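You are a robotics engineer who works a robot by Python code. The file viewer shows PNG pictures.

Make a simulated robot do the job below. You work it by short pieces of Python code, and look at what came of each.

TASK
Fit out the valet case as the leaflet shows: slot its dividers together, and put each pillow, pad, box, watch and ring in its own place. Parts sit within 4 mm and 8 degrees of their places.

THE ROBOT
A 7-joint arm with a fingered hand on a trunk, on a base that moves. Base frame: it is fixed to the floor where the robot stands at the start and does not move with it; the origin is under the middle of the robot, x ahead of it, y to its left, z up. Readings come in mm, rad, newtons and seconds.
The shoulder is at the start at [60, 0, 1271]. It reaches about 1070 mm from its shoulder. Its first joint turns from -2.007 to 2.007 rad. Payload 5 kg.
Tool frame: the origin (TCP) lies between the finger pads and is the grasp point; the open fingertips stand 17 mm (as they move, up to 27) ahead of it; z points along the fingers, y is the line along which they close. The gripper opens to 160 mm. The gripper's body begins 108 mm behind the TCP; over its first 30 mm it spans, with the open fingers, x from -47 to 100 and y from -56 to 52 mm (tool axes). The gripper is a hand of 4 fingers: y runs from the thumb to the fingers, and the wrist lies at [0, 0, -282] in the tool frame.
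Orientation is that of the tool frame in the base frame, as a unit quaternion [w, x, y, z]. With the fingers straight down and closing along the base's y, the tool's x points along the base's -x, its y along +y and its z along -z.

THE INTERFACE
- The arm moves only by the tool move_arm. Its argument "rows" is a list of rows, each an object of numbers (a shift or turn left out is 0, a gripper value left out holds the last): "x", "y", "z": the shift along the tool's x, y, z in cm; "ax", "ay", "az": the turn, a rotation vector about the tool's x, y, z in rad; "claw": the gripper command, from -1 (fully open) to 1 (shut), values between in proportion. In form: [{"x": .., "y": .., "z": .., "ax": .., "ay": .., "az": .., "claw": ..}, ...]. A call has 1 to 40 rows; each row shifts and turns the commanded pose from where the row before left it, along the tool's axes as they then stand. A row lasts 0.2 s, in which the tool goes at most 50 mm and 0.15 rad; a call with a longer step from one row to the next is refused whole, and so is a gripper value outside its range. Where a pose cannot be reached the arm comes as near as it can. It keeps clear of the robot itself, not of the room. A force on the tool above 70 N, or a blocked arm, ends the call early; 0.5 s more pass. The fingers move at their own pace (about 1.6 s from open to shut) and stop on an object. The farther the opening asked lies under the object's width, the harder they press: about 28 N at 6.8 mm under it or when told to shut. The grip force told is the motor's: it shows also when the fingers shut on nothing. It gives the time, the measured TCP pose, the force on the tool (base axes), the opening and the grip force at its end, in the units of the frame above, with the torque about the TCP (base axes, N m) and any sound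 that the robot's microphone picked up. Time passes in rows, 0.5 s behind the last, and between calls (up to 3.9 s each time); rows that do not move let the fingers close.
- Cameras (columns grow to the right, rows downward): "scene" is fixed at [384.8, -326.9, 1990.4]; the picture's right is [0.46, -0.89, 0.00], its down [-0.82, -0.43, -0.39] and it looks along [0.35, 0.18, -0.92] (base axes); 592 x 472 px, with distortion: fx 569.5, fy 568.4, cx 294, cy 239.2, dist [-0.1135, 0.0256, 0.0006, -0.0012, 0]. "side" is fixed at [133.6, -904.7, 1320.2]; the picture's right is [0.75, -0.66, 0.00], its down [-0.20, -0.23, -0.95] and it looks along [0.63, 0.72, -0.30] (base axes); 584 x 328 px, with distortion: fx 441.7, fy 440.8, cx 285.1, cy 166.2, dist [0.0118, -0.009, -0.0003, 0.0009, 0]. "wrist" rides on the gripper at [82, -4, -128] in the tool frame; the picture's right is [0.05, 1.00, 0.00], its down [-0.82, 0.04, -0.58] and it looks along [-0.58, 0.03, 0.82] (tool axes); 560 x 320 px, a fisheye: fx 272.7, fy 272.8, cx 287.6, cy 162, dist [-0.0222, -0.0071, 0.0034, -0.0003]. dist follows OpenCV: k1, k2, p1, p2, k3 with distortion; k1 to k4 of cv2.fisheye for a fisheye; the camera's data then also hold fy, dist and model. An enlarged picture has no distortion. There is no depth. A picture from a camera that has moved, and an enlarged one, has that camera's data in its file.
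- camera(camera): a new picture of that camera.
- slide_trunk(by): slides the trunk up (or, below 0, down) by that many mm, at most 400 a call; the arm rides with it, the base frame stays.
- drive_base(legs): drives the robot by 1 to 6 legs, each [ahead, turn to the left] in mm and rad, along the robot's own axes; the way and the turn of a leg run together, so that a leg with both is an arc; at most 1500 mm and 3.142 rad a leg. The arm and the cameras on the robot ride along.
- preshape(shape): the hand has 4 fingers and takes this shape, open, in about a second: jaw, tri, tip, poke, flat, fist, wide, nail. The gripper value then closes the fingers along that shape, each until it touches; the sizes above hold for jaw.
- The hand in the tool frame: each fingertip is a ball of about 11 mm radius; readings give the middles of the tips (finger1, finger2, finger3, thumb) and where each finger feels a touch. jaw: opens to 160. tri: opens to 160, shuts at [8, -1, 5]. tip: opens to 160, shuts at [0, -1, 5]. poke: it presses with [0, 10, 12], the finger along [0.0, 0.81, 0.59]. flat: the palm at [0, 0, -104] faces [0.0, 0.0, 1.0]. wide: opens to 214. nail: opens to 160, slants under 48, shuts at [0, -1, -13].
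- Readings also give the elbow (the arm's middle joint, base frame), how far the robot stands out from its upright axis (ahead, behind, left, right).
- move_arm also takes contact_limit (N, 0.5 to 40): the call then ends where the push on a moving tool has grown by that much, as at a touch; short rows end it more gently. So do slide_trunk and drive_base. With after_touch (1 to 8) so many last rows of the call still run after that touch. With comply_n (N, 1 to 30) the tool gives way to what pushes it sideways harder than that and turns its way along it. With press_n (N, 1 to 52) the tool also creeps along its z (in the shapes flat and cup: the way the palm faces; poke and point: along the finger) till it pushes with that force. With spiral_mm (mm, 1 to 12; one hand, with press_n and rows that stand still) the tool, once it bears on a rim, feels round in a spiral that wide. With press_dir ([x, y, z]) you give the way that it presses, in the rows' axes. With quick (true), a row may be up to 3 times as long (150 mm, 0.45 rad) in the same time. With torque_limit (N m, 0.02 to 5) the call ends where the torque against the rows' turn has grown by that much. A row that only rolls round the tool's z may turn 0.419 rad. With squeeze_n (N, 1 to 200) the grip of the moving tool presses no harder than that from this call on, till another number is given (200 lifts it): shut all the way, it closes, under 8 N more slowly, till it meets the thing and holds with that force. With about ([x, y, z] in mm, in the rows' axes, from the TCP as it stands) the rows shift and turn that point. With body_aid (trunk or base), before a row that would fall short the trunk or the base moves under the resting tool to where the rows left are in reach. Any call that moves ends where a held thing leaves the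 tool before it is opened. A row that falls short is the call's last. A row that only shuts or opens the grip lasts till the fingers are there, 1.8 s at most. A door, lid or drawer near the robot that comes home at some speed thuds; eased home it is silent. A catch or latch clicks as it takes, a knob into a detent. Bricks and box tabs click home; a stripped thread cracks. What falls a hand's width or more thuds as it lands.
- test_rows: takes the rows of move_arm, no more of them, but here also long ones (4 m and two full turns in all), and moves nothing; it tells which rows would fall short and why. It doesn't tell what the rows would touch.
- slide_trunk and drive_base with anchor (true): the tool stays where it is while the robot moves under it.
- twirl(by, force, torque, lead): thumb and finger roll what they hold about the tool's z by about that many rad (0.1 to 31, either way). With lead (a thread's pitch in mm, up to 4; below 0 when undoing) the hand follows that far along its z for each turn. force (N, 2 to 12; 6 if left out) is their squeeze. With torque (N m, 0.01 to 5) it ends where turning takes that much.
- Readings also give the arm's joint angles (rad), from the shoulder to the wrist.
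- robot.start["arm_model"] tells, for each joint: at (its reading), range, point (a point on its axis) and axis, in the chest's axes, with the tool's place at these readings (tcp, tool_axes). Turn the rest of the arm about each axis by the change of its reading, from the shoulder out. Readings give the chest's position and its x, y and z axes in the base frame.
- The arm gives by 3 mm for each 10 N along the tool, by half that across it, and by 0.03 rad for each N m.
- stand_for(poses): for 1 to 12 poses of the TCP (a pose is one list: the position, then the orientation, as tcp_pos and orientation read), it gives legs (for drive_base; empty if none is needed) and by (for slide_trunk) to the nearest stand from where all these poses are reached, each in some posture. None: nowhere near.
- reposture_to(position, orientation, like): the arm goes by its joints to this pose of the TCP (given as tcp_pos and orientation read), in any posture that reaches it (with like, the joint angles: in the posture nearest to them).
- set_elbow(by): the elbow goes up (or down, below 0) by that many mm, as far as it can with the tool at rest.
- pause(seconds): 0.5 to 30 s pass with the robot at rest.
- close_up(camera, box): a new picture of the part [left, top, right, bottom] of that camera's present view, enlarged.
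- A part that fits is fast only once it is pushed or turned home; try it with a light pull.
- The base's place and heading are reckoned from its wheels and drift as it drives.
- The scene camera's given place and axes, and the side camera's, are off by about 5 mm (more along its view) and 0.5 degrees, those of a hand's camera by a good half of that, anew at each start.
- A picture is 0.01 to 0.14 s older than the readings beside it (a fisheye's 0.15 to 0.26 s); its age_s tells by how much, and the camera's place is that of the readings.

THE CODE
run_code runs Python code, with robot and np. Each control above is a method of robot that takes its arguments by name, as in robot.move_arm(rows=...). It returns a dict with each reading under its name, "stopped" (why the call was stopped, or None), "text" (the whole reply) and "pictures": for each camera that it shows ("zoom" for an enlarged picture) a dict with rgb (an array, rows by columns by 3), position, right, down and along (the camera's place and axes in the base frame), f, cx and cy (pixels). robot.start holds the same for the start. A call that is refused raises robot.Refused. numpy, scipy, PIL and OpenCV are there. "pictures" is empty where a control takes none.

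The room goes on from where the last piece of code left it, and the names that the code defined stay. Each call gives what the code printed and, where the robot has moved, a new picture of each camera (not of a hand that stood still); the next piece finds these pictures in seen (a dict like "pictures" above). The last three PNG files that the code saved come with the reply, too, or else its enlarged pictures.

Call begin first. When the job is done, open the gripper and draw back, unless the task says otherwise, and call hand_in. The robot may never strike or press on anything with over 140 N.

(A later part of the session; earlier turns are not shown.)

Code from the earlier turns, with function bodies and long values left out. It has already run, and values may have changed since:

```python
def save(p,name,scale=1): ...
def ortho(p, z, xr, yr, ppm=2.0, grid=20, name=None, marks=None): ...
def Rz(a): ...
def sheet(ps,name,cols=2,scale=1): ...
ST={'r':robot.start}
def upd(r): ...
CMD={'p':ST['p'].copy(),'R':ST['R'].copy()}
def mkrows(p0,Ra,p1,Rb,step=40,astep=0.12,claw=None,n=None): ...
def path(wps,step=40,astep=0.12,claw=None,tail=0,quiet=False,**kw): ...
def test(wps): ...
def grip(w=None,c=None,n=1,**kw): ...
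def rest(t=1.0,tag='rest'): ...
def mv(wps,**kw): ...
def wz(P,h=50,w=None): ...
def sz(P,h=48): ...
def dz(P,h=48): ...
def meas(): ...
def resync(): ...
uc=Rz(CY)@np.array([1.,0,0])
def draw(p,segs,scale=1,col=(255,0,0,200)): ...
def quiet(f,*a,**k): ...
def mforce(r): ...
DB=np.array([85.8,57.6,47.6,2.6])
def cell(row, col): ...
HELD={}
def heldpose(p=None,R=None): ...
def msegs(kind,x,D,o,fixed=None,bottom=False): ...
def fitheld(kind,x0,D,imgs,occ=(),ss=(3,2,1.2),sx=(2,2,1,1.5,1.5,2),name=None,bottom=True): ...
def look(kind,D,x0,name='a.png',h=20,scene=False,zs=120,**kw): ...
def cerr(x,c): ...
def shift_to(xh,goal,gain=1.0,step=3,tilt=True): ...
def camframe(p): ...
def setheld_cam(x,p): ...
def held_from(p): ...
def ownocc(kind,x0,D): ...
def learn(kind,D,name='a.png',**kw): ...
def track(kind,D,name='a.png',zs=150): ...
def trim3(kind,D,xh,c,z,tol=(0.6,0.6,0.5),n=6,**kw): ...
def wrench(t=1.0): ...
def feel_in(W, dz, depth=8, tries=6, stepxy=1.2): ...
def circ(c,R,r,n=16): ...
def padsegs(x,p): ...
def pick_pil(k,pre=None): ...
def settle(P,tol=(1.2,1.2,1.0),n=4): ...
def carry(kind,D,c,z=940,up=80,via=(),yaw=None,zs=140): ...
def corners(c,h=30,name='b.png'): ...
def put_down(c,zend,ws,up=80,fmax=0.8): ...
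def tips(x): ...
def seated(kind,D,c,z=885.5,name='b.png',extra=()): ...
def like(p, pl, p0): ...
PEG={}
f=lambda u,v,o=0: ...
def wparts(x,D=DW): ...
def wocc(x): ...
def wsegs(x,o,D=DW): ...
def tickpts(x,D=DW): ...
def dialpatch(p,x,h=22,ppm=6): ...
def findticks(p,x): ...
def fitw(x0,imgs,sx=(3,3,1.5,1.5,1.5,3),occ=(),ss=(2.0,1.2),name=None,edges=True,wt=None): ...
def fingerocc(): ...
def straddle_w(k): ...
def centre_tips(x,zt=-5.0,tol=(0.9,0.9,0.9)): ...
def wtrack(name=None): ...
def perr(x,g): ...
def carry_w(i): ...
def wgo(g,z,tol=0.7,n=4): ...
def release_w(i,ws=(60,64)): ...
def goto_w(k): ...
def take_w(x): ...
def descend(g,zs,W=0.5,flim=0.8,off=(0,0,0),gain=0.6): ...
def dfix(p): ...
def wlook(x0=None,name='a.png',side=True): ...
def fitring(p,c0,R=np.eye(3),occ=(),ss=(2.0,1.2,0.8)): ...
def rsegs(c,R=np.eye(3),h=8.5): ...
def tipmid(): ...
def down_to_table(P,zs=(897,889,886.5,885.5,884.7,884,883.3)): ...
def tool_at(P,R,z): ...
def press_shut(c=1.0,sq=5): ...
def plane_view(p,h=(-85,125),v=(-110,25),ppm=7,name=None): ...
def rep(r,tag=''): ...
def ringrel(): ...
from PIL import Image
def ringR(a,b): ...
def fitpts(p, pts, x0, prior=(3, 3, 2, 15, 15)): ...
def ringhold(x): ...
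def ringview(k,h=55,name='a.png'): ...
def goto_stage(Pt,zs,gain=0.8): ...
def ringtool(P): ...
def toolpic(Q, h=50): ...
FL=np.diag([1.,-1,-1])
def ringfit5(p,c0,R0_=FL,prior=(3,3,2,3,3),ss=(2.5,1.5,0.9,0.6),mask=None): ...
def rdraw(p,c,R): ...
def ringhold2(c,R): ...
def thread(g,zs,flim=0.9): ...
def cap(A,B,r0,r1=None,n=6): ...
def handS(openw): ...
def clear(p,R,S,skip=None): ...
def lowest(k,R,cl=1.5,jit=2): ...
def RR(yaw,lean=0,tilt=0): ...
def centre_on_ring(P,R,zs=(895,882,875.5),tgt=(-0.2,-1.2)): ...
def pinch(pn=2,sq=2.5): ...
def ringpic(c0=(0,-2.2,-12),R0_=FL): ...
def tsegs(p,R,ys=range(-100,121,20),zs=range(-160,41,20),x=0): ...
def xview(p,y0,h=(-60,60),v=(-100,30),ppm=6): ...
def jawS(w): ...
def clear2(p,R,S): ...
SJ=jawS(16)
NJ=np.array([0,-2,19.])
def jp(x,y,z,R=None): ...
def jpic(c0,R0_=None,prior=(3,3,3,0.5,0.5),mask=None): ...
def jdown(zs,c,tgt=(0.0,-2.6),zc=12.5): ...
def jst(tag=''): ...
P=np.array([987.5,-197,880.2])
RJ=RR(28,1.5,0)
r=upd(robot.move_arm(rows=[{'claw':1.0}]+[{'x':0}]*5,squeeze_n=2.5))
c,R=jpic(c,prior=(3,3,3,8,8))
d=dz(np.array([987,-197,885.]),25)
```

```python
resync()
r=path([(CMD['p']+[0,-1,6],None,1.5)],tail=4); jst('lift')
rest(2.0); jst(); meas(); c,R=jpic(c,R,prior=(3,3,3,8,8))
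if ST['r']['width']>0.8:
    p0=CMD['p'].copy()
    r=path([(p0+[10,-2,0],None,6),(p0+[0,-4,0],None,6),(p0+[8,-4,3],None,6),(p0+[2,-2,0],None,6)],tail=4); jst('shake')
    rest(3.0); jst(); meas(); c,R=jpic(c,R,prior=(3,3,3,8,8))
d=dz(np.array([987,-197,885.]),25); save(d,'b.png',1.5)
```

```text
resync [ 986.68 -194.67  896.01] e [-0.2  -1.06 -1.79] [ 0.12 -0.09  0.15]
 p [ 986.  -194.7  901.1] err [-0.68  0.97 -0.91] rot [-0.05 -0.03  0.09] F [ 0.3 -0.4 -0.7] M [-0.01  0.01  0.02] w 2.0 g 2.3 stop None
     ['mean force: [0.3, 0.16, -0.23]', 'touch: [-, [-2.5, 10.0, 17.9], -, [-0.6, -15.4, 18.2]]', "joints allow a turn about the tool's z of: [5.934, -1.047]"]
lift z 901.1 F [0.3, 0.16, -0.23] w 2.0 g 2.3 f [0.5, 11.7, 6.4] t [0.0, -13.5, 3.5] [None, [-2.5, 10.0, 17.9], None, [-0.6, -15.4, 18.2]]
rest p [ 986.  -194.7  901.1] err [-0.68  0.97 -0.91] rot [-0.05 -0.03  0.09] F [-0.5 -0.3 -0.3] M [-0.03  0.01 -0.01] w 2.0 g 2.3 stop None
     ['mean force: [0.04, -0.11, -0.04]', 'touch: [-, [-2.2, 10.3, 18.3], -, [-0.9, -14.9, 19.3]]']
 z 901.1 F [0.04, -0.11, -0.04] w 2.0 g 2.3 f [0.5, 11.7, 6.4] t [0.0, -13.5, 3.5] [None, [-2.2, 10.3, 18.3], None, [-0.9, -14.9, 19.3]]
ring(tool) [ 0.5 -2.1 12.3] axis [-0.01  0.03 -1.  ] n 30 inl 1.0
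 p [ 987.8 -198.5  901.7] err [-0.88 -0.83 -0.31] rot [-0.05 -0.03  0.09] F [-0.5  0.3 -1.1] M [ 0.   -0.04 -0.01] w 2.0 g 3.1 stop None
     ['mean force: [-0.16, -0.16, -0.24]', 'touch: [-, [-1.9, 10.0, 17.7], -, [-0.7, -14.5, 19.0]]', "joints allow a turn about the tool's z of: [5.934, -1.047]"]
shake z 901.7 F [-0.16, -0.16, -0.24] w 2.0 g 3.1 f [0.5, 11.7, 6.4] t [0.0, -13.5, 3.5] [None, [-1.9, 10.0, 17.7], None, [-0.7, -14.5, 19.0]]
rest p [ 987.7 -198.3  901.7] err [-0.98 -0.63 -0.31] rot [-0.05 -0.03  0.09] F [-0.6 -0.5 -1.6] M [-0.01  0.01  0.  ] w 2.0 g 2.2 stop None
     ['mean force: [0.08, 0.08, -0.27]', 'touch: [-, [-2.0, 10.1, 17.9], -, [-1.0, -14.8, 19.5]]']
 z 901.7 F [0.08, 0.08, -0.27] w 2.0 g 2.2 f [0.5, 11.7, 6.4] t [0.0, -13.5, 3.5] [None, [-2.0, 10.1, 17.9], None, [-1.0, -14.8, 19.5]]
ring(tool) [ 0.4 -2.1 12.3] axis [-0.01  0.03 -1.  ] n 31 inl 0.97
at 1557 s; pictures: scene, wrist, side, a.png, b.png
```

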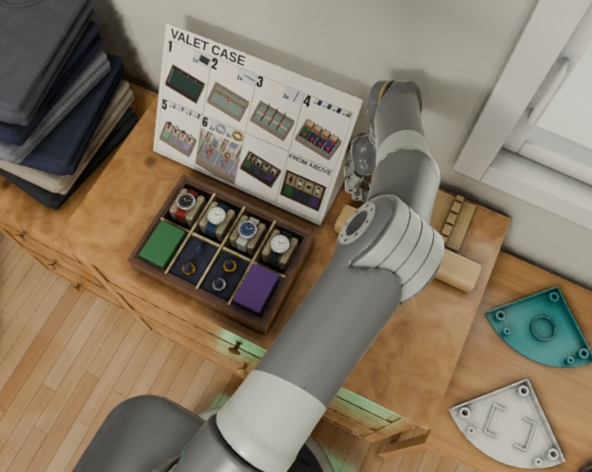

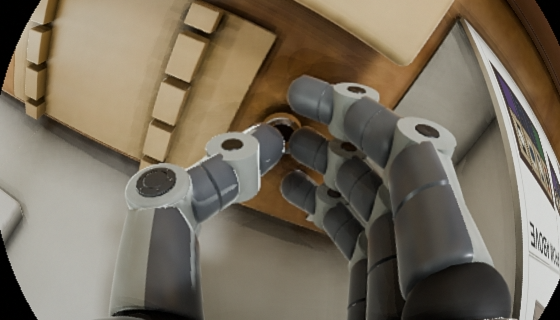

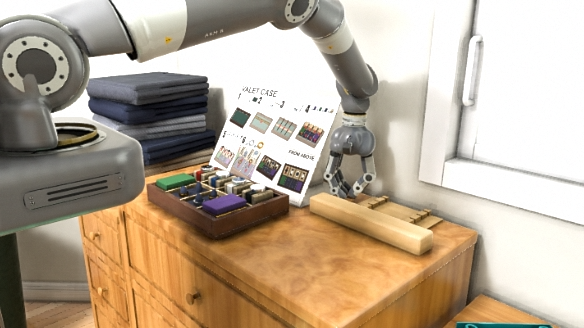

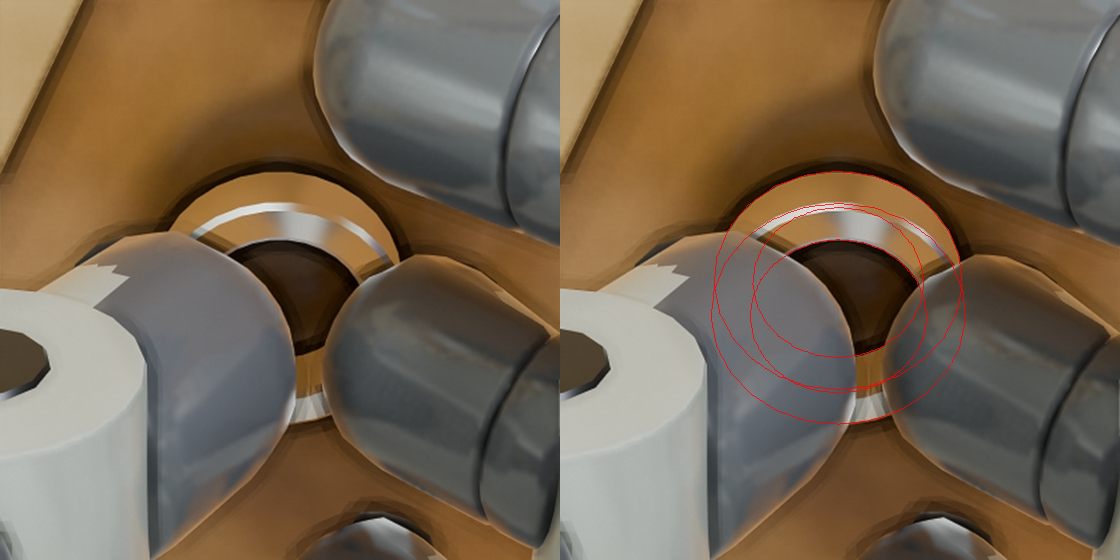

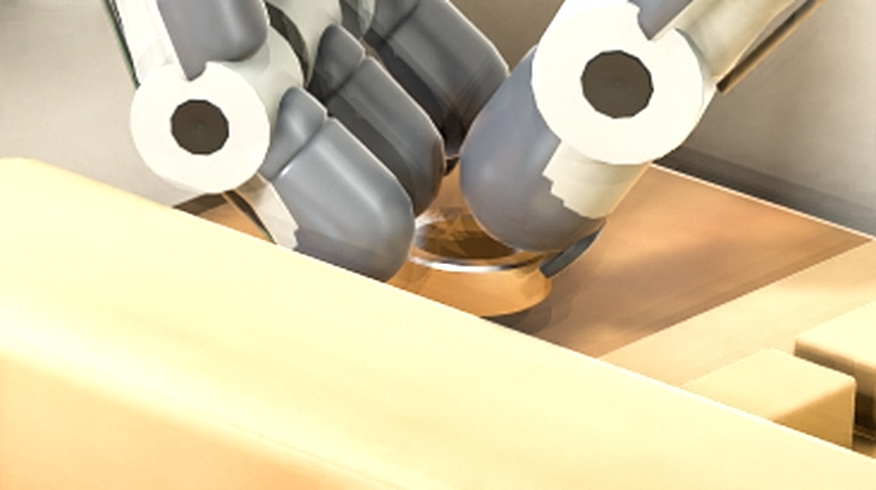

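```python
wps=[ST['mp'],jp(990,-208,893),jp(985,-226,912),jp(965,-238,926),jp(820,-245,926)]
for a,b in zip(wps[:-1],wps[1:]):
    cs_=[clear2(a+(b-a)*t,RJ,SJ) for t in np.linspace(0,1,12)]
    print({k:min(c_[k] for c_ in cs_) for k in cs_[0] if k!='li'})
print(test([(q,RJ) for q in wps[1:]]+[(jp(780,-240,960),RJ),(jp(676,36,960),RJ),(jp(676,36,932),RJ)]))
r=path([(q,RJ,4) for q in wps[1:4]],tail=2); jst('up'); print(ST['p']+RJ@NJ)
if r['width']>1 and ST['p'][2]>942:
    r=path([(wps[4],RJ,8)],tail=4); jst('over'); rest(1.0); meas(); c,R=jpic(c,R,prior=(3,3,3,8,8))
```

```text
{'leaf': 9.4, 'wall': 28.7, 'plate': 20.6, 'rack': 6.4, 'blocks': 25.5, 'roll': 18.4, 'window': 27.5}
{'leaf': 14.5, 'wall': 28.7, 'plate': 33.7, 'rack': 13.1, 'blocks': 21.6, 'roll': 21.7, 'window': 22.4}
{'leaf': 24.4, 'wall': 33.7, 'plate': 59.6, 'rack': 32.1, 'blocks': 22.5, 'roll': 16.2, 'window': 22.4}
{'leaf': 21.1, 'wall': 53.7, 'plate': 77.6, 'rack': 46.1, 'blocks': 33.1, 'roll': 11.8, 'window': 39.2}
every row is in reach
fingertips at the last pose, as now bent (base frame): [[644.0, 33.0, 945.0], [669.0, 49.0, 943.0], [697.0, 61.0, 944.0], [681.0, 27.0, 946.0]]
 p [ 965.2 -236.4  944.7] err [ 0.91  0.27 -0.35] rot [ 0.07 -0.12  0.24] F [0.5 0.  0. ] M [ 0.02  0.03 -0.01] w 2.0 g 1.9 stop None
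     ['mean force: [-0.17, -0.01, 0.08]', 'touch: [-, [-1.9, 9.5, 18.1], -, [-1.5, -14.7, 18.8]]', "joints allow a turn about the tool's z of: [6.283, -1.047]"]
up z 944.7 F [-0.17, -0.01, 0.08] w 2.0 g 1.9 f [0.5, 11.7, 6.4] t [0.0, -13.5, 3.5] [None, [-1.9, 9.5, 18.1], None, [-1.5, -14.7, 18.8]]
[ 965.91 -237.73  925.65]
 p [ 818.9 -242.9  945.3] err [-0.39  0.77  0.25] rot [-0.27  0.27  0.13] F [-0.5 -0.6 -0.2] M [ 0.   -0.02  0.03] w 2.0 g 2.6 stop None
     ['mean force: [0.03, 0.07, -0.16]', 'touch: [-, [-1.8, 9.8, 17.6], -, [-0.9, -14.6, 19.7]]', "joints allow a turn about the tool's z of: [6.283, -1.396]"]
over z 945.3 F [0.03, 0.07, -0.16] w 2.0 g 2.6 f [0.5, 11.7, 6.4] t [0.0, -13.5, 3.5] [None, [-1.8, 9.8, 17.6], None, [-0.9, -14.6, 19.7]]
rest p [ 818.8 -242.9  945.3] err [-0.49  0.77  0.25] rot [-0.27  0.27  0.13] F [-1.2  0.4 -0.5] M [ 0.   -0.03  0.01] w 2.0 g 2.3 stop None
     ['mean force: [0.14, -0.29, -0.08]', 'touch: [-, [-1.8, 9.4, 17.7], -, [-0.4, -14.8, 18.8]]']
ring(tool) [-0.4 -2.2 14.2] axis [ 0.02  0.   -1.  ] n 29 inl 0.97
at 1567 s; pictures: scene, wrist, side, a.png
```

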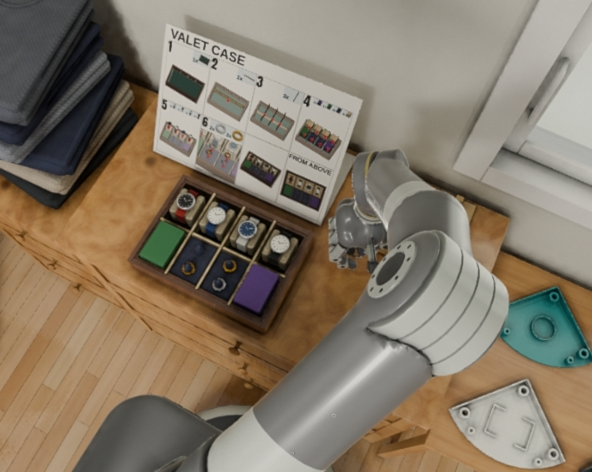

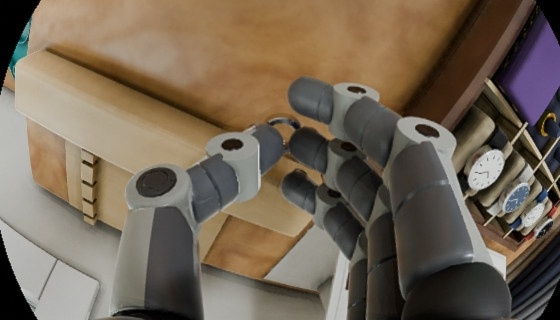

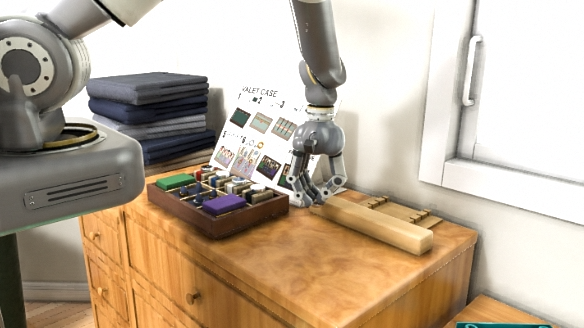

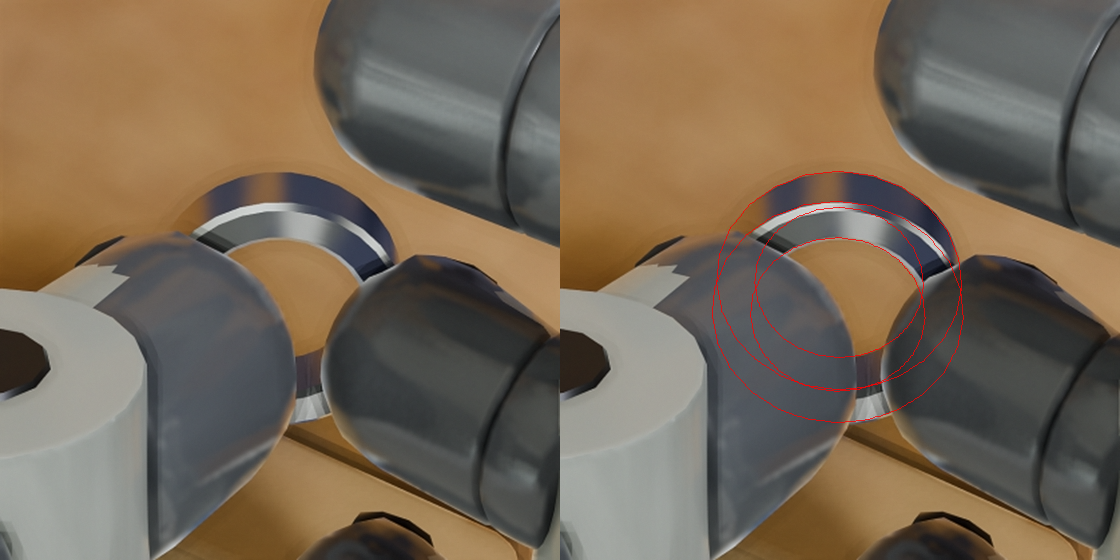

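```python
HELD['t']=np.array([0.3,-2.1,12.6]); HELD['R']=FL@ringR(-1.3,0)
r=path([(jp(690,-235,930),RJ,10),(jp(672,-215,954),RJ,8)],tail=2); jst('a')
if r['width']>1:
    r=path([(jp(672,-30,954),RJ,10),(jp(676,35.5,954),RJ,8)],tail=4); jst('b'); rest(0.6); resync()
    print(heldpose())
    descend(PEG['1b'],[955,951,948.5],W=0.1,off=(0,0,-4),gain=0.8)
    jst(); w=ringview('1b')
    d=dz(np.array([*PEG['1b'][:2],940.]),25); 
    xx=heldpose(); Image.fromarray(draw(d,circ(xx[:3]-[0,0,7.6],np.eye(3),12.6,24)+circ(PEG['1b'],np.eye(3),3.9,12),1.5)).save('b.png')
```

```text
p [ 670.4 -212.8  973.3] err [-0.89  0.87  0.25] rot [-0.27  0.27  0.13] F [ 0.8  0.7 -0.2] M [0.01 0.02 0.03] w 2.0 g 2.0 stop None
     ['mean force: [0.12, -0.13, -0.05]', 'touch: [-, [-1.9, 10.4, 17.8], -, [-1.3, -15.1, 18.9]]', "joints allow a turn about the tool's z of: [6.283, -1.745]"]
a z 973.3 F [0.12, -0.13, -0.05] w 2.0 g 2.0 f [0.5, 11.7, 6.4] t [0.0, -13.5, 3.5] [None, [-1.9, 10.4, 17.8], None, [-1.3, -15.1, 18.9]]
 p [676.4  38.5 974.9] err [1.11 1.67 1.85] rot [-0.27  0.27  0.13] F [0.4 0.3 0.4] M [0.02 0.03 0.  ] w 2.0 g 2.7 stop None
     ['mean force: [0.25, -0.07, -0.16]', 'touch: [-, [-1.7, 9.9, 18.2], -, [-0.8, -14.9, 19.3]]', "joints allow a turn about the tool's z of: [6.109, -2.094]"]
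b z 974.9 F [0.25, -0.07, -0.16] w 2.0 g 2.7 f [0.5, 11.7, 6.4] t [0.0, -13.5, 3.5] [None, [-1.7, 9.9, 18.2], None, [-0.8, -14.9, 19.3]]
rest p [676.4  38.5 974.9] err [1.11 1.67 1.85] rot [-0.27  0.27  0.13] F [-0.4  0.2  0.1] M [-0.01  0.02  0.03] w 2.0 g 2.3 stop None
     ['mean force: [0.35, 0.24, -0.31]', 'touch: [-, [-1.5, 11.2, 17.8], -, [-1.4, -15.3, 18.8]]']
resync [676.42  38.74 973.96] e [1.12 1.91 0.92] [-0.21  0.22  0.03]
[ 676.94   36.99  961.32   -2.72   -0.3  -151.97]
z 953.7 e [0.3 0.2] F [-0.2 -0.  -0.3]
z 952.0 e [-0.7 -1. ] F [-0.1 -0.1  0. ]
z 949.0 e [-1.6  0.5] F [ 0.3 -0.1 -0.2]
 z 961.6 F [0.3, -0.06, -0.31] w 2.0 g 3.0 f [0.5, 11.7, 6.4] t [0.0, -13.5, 3.5] [None, [-2.3, 9.5, 18.1], None, [-0.8, -15.6, 19.6]]
held [ 674.8   36.   949.    -2.7   -0.4 -151.9]
at 1583 s; pictures: scene, wrist, side, a.png, b.png
```

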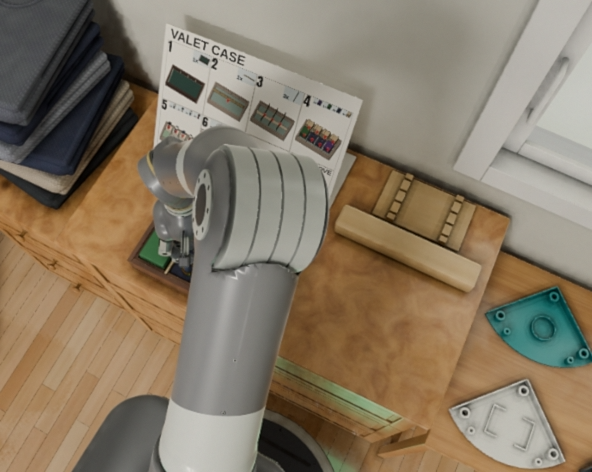

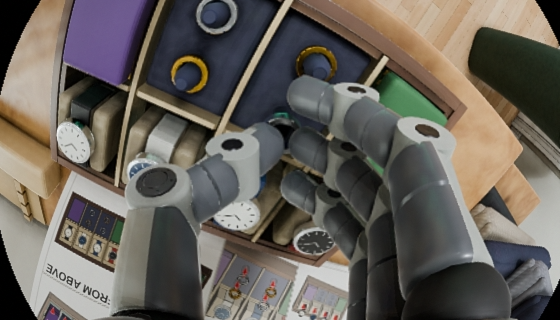

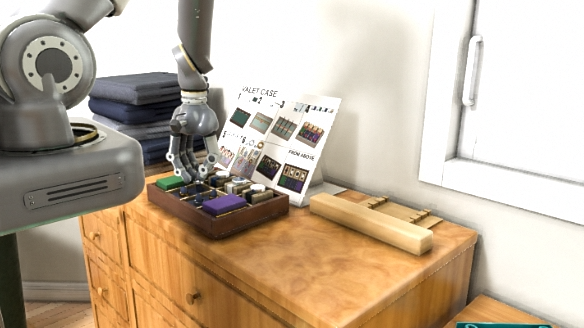

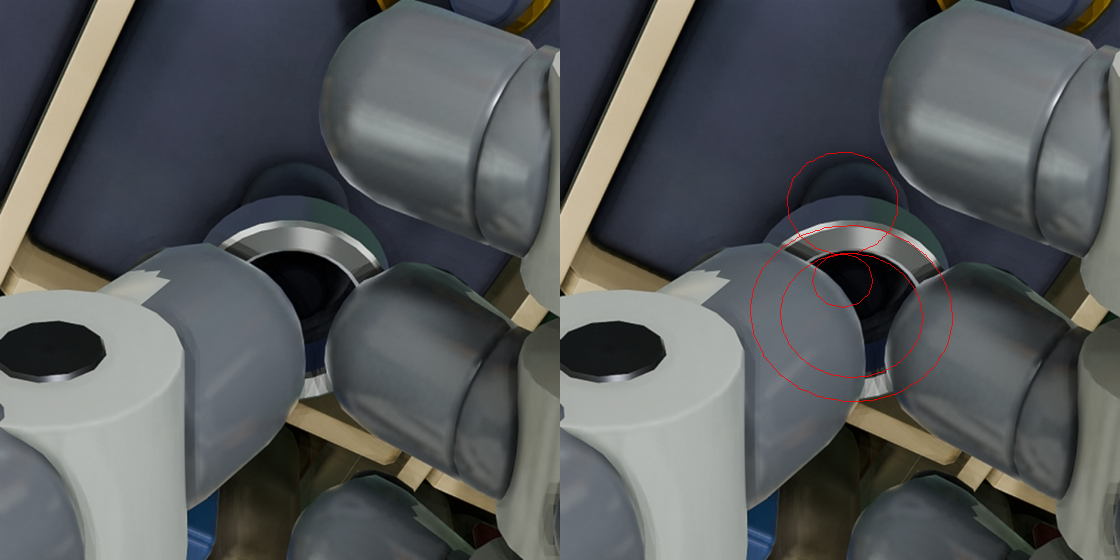

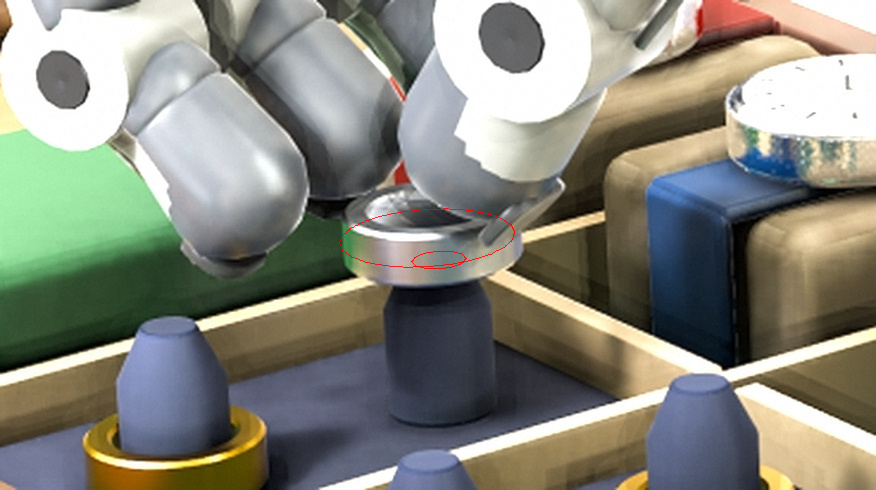

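```python
g=PEG['1b'][:2]+np.array([0,1.2])
def thread2(g,zs,flim=0.7):
    g=np.array(g,float)
    for z in zs:
        ok=descend(g,[z],W=0.1,off=(0,0,-4),gain=0.6,flim=flim)
        F=mforce(ST['r'])
        if np.hypot(*F[:2])>0.7: g=g+F[:2]/np.hypot(*F[:2])*0.8; print('  shift',g)
        if not ok or ST['r']['width']<1: return g,False
    return g,True
g,ok=thread2(g,[948,946,944,942]); jst()
w=ringview('1b'); d=dz(np.array([*PEG['1b'][:2],935.]),25); save(d,'b.png',1.5)
```

```text
z 946.4 e [ 0.5 -0.7] F [ 0.2 -0.2  0. ]
z 947.1 e [-0.9  0.4] F [-0.  -0.2  0.2]
z 942.5 e [0.8 0.3] F [ 0.1 -0.2 -0.2]
z 942.3 e [0.3 1. ] F [-0.1  0.1 -0. ]
 z 954.6 F [-0.07, 0.06, -0.15] w 2.0 g 2.7 f [0.5, 11.7, 6.4] t [0.0, -13.5, 3.5] [None, [-2.8, 10.4, 17.9], None, [-0.9, -14.9, 18.9]]
held [ 676.7   37.7  942.3   -2.7   -0.3 -151.9]
at 1589 s; pictures: scene, wrist, side, a.png, b.png
```

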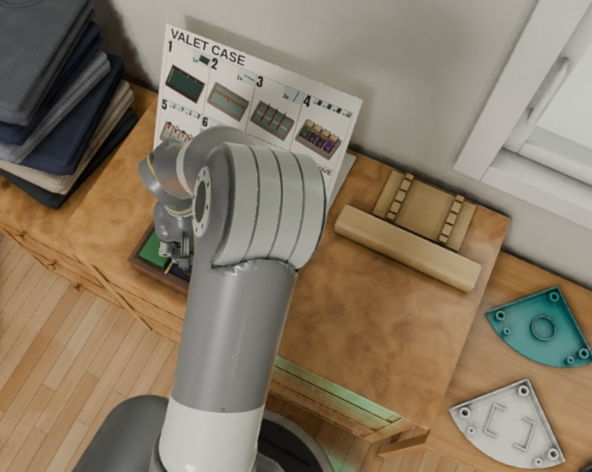

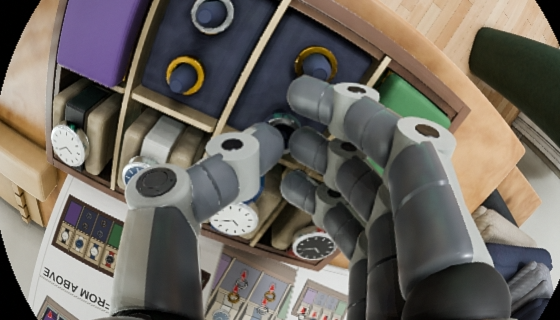

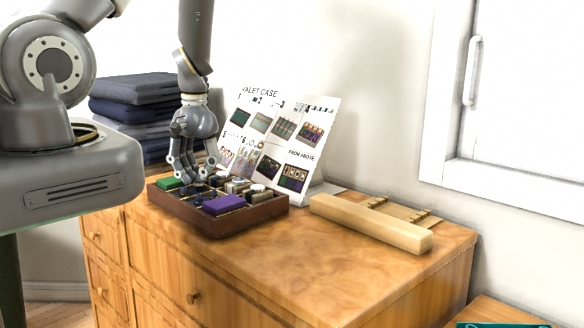

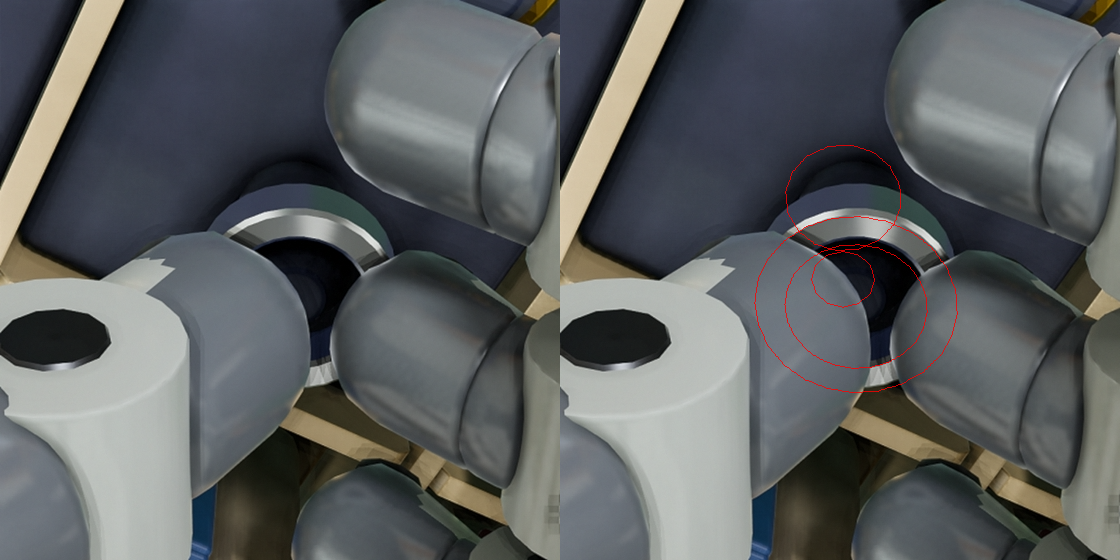

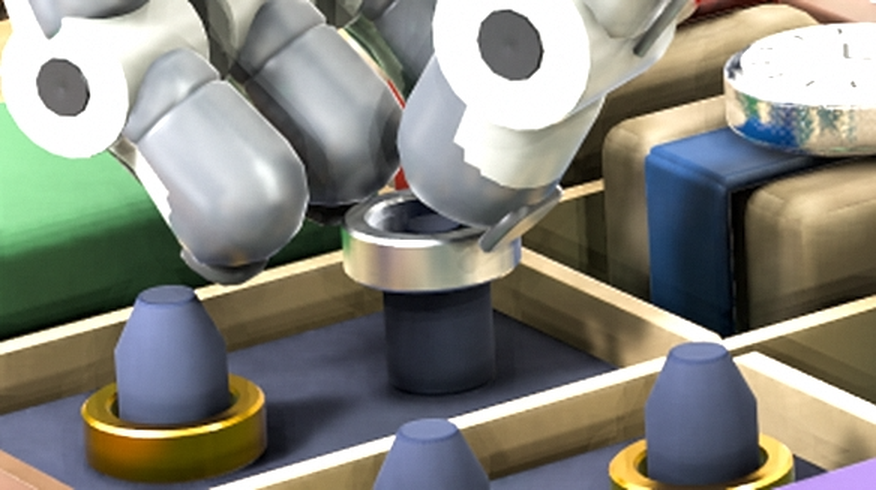

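```python
meas(); cpt=CMD['p']+CMD['R']@HELD['t']
Rn=Rz(13)@CMD['R']
r=path([(cpt+[0.6,-0.5,0]-Rn@HELD['t'],Rn,2)],astep=0.02,tail=4); jst('turn'); meas(); print(heldpose())
g=g+[0.8,0.3]
if r['width']>1: g,ok=thread2(g,[941,940])
jst(); d0=dz(np.array([*PEG['1b'][:2],935.]),25)
r=grip(w=9,n=6); jst('open')
d1=dz(np.array([*PEG['1b'][:2],935.]),25); sheet([d0,d1],'b.png')
```

```text
p [675.7  35.9 956.3] err [-1.57 -2.02 -0.11] rot [ 0.02  0.04 -0.43] F [ 1.   0.1 -0.9] M [ 0.   -0.02  0.  ] w 2.0 g 2.6 stop None
     ['mean force: [0.1, 0.06, -0.32]', 'touch: [-, [-2.2, 9.6, 17.6], -, [-0.7, -14.8, 18.3]]', "joints allow a turn about the tool's z of: [6.283, -1.92]"]
turn z 956.3 F [0.1, 0.06, -0.32] w 2.0 g 2.6 f [0.5, 11.7, 6.4] t [0.0, -13.5, 3.5] [None, [-2.2, 9.6, 17.6], None, [-0.7, -14.8, 18.3]]
[ 676.38   35.41  943.87   -2.73   -0.38 -139.41]
z 940.0 e [ 0.9 -0.7] F [-0.1  0.1 -0.5]
z 939.4 e [1.8 0.5] F [-0.3  0.1 -0.2]
 z 952.2 F [-0.26, 0.1, -0.29] w 2.0 g 2.3 f [0.5, 11.7, 6.4] t [0.0, -13.5, 3.5] [None, [-2.0, 10.1, 17.7], None, [-1.5, -15.3, 18.1]]
grip p [678.9  39.4 952.3] err [ 1.66  0.09 -1.23] rot [-0.19 -0.04 -0.53] F [-0.8 -0.2 -0.2] M [ 0.   -0.02  0.01] w 9.9 g 0.1 stop None
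     ['mean force: [-0.15, 0.0, 0.0]', "joints allow a turn about the tool's z of: [6.283, -1.92]"]
open z 952.3 F [-0.15, 0.0, 0.0] w 9.9 g 0.1 f [0.2, 15.0, 6.4] t [-0.1, -17.9, 4.4] None
at 1597 s; pictures: scene, wrist, side, b.png
```

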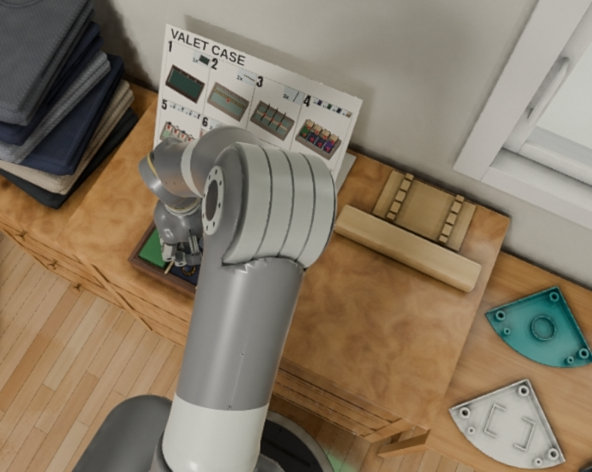

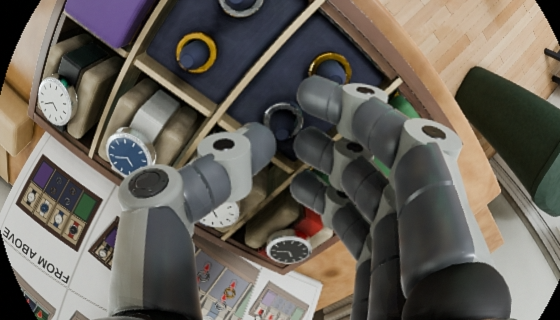

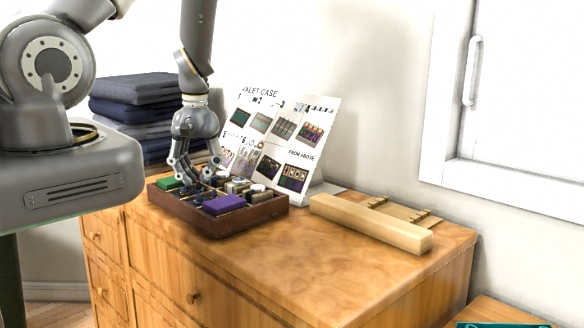

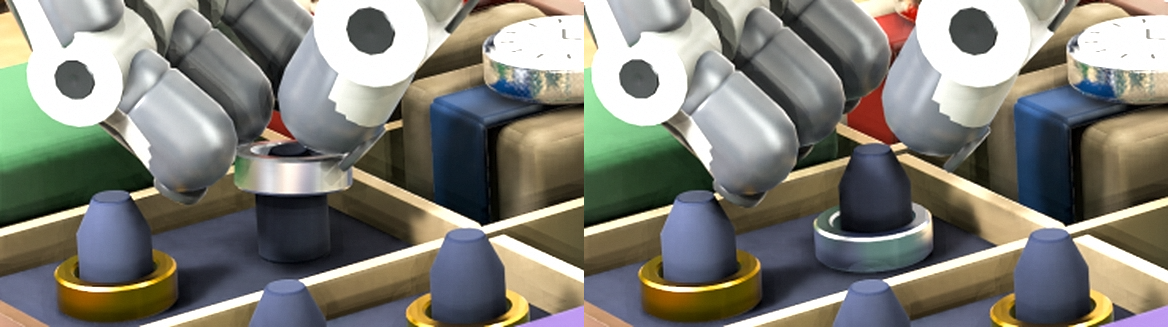

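```python
resync()
r=path([(CMD['p']+[0,0,60],None,10)],tail=1)
r=mv([((660,30,1060),RR(0,0),25)])
r=grip(c=-1.0,n=2,squeeze_n=200); meas()
w=wz(np.array([704,2,925.]),150); save(w,'c.png',1.6)
r=mv([((640,-380,1080),RR(0,0),35)])
s=sz(np.array([704,2,925.]),100)
ortho(s,925,(580,830),(-165,170),3.4,0,'a.png')
l=sz(np.array([900,-80,950.]),36); l2=sz(np.array([900,90,950.]),40); sheet([l,l2],'b.png')
```

```text
resync [678.11  39.18 952.09] e [ 0.86 -0.13 -1.44] [-0.12 -0.01 -0.5 ]
 p [ 676.2   38.  1013.7] err [-1.91 -1.18  1.61] rot [ 0.08 -0.1   0.43] F [0.1 0.3 0.4] M [-0.03  0.   -0.02] w 9.9 g 0.0 stop None
     ["joints allow a turn about the tool's z of: [6.283, -1.745]"]
at p [ 660.9   29.3 1060. ] err [ 0.9 -0.7  0. ] rot [ 0.34 -0.34  0.34] F [-0.2  0.5 -0.1] M [-0.02  0.04  0.02] w 9.9 g 0.1 stop None
     ['mean force: [-0.18, -0.04, -0.26]']
grip p [ 660.9   29.2 1060. ] err [ 0.9 -0.8  0. ] rot [ 0.34 -0.34  0.34] F [-0.8  0.   0.2] M [ 0.   -0.01 -0.02] w 158.8 g 0.1 stop None
     ['mean force: [-0.07, 0.0, 0.07]', "joints allow a turn about the tool's z of: [6.109, -2.443]"]
at p [ 638.4 -381.3 1075.4] err [-1.6 -1.3 -4.6] rot [ 0.34 -0.34  0.34] F [ 0.8 -1.  -0.3] M [-0.02 -0.03 -0.02] w 158.8 g 0.1 stop None
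     ['mean force: [-0.35, -0.16, 0.15]']
at 1607 s; pictures: scene, wrist, side, c.png, a.png, b.png
```

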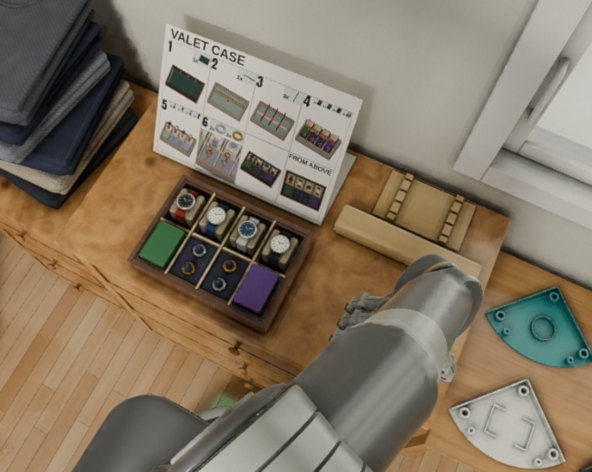

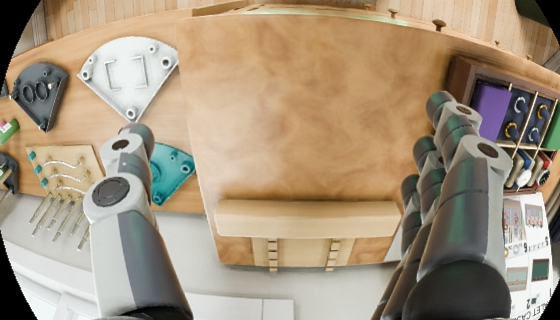

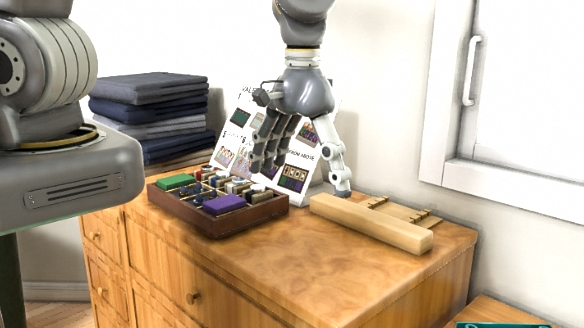

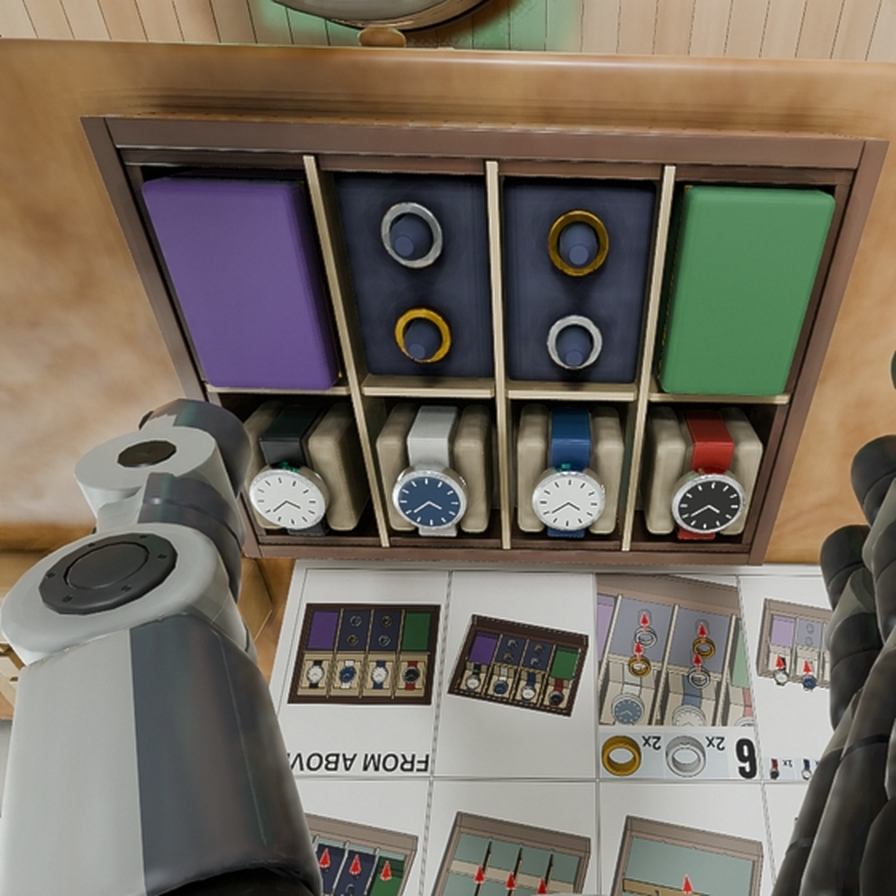

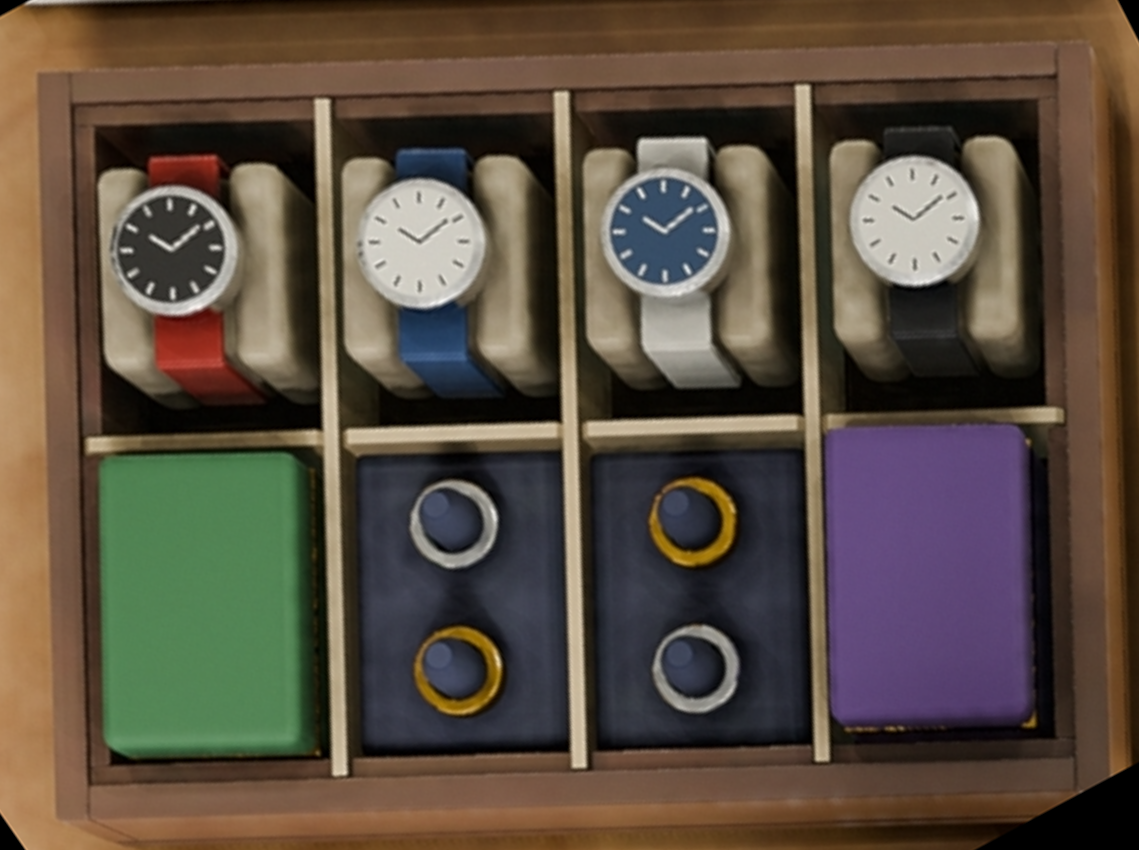

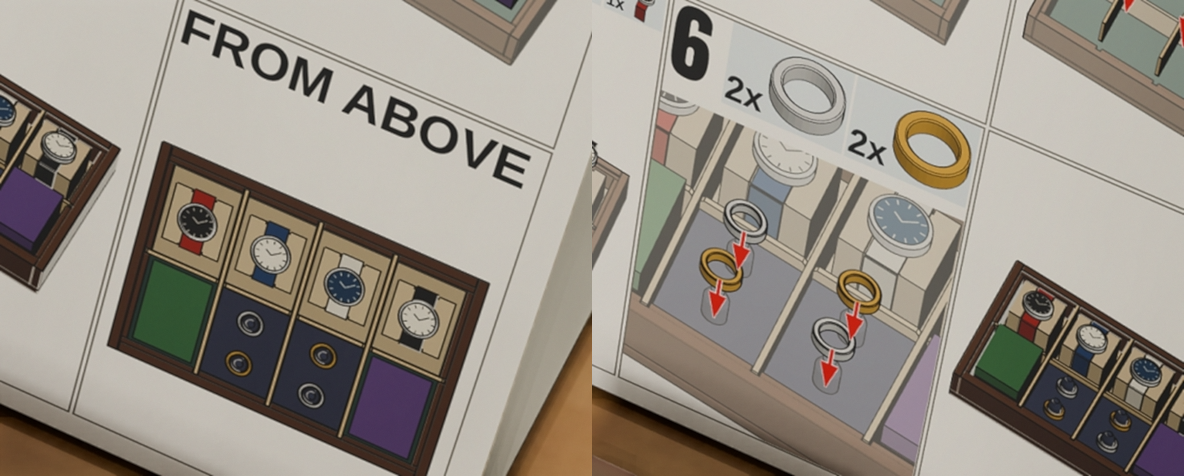

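```python
r=mv([((640,60,1060),RR(0,0),35)]); meas()
xg_=seated('box',DB,cell(-1,0),z=887,name='a.png')
r=mv([((640,-60,1060),RR(0,0),35)]); meas()
xp_=seated('box',DB,cell(-1,3),z=887,name='tmp.jpg')
w=wz(np.array([656,0,925.]),70); segs=[]
for k,Pk in PEG.items():
    c_=quiet(fitring,w,np.array([Pk[0],Pk[1],922.2])); c_=fitring(w,c_)
    col=1 if k[0]=='1' else 2; ideal=cell(-1,col)+uc*(22 if k[1]=='b' else -22)
    print(k,'ring - ideal peg place',(c_-ideal)[:2].round(1),' peg - ideal',(Pk-ideal)[:2].round(1))
    segs+=rsegs(c_,h=7.6)
Image.fromarray(draw(w,segs,1.6)).save('b.png')
r=mv([((560,-330,1120),RR(0,0),35)])
d=dz(np.array([690,0,925.]),75); save(d,'c.png',2)
```

```text
at p [ 639.1   59.9 1060.8] err [-0.9 -0.1  0.8] rot [ 0.23 -0.34  0.34] F [-0.3 -0.6  0.2] M [-0.02  0.    0.  ] w 158.8 g 0.1 stop None
     ['mean force: [-0.11, 0.12, 0.02]']
loc [-0.79 -0.7   1.66 -0.13 -1.4   3.54] n 173 inl 0.98
loc [ 0.61 -1.16 -0.05  0.11  0.09 -0.06] n 30 inl 0.87
code81:74: RuntimeWarning: Mean of empty slice.
  print(kind,'held',x,'n',[2*len(u) for u in used],'inl',round(float((abs(r)<1.7).mean()),2))
numpy/_core/_methods.py:144: RuntimeWarning: invalid value encountered in scalar divide
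  ret = ret.dtype.type(ret / rcount)
box held [652.88 107.32 887.     0.     0.     1.64] n [0, 0] inl nan
seated err [0. 0. 0.] z 887.0
at p [ 638.3  -63.6 1063.4] err [-1.7 -3.6  3.4] rot [ 0.34 -0.23  0.46] F [-0.4  0.1  0.3] M [ 0.   -0.01  0.  ] w 158.8 g 0.2 stop None
     ['mean force: [0.11, -0.07, 0.09]']
loc [  1.64  11.04   1.43 -35.53   1.34  -0.63] n 163 inl 0.86
loc [ 0.7  -1.19  0.02 -0.12 -0.14 -0.06] n 32 inl 1.0
box held [ 658.96 -105.29  887.      0.      0.      1.64] n [0, 0] inl nan
seated err [0. 0. 0.] z 887.0
ring [632.49  33.92 922.2 ] n 52 inl 0.9
1f ring - ideal peg place [-0.4 -1.9]  peg - ideal [-0.4 -1.2]
ring [675.43  35.21 922.2 ] n 47 inl 0.89
1b ring - ideal peg place [-1.5 -1.9]  peg - ideal [-0.6 -1.4]
ring [632.86 -35.6  922.2 ] n 52 inl 0.9
2f ring - ideal peg place [-2.1 -0.6]  peg - ideal [0.7 0.9]
ring [675.88 -34.54 922.2 ] n 56 inl 0.8
2b ring - ideal peg place [-3.  -0.8]  peg - ideal [0.8 0.8]
at p [ 560.8 -331.8 1120.4] err [ 0.8 -1.8  0.4] rot [ 0.34 -0.46  0.34] F [ 0.3 -0.6 -0.9] M [-0.02  0.02 -0.04] w 158.8 g 0.0 stop None
     ['mean force: [-0.15, -0.38, 0.06]']
at 1616 s; pictures: scene, wrist, side, a.png, b.png, c.png
```

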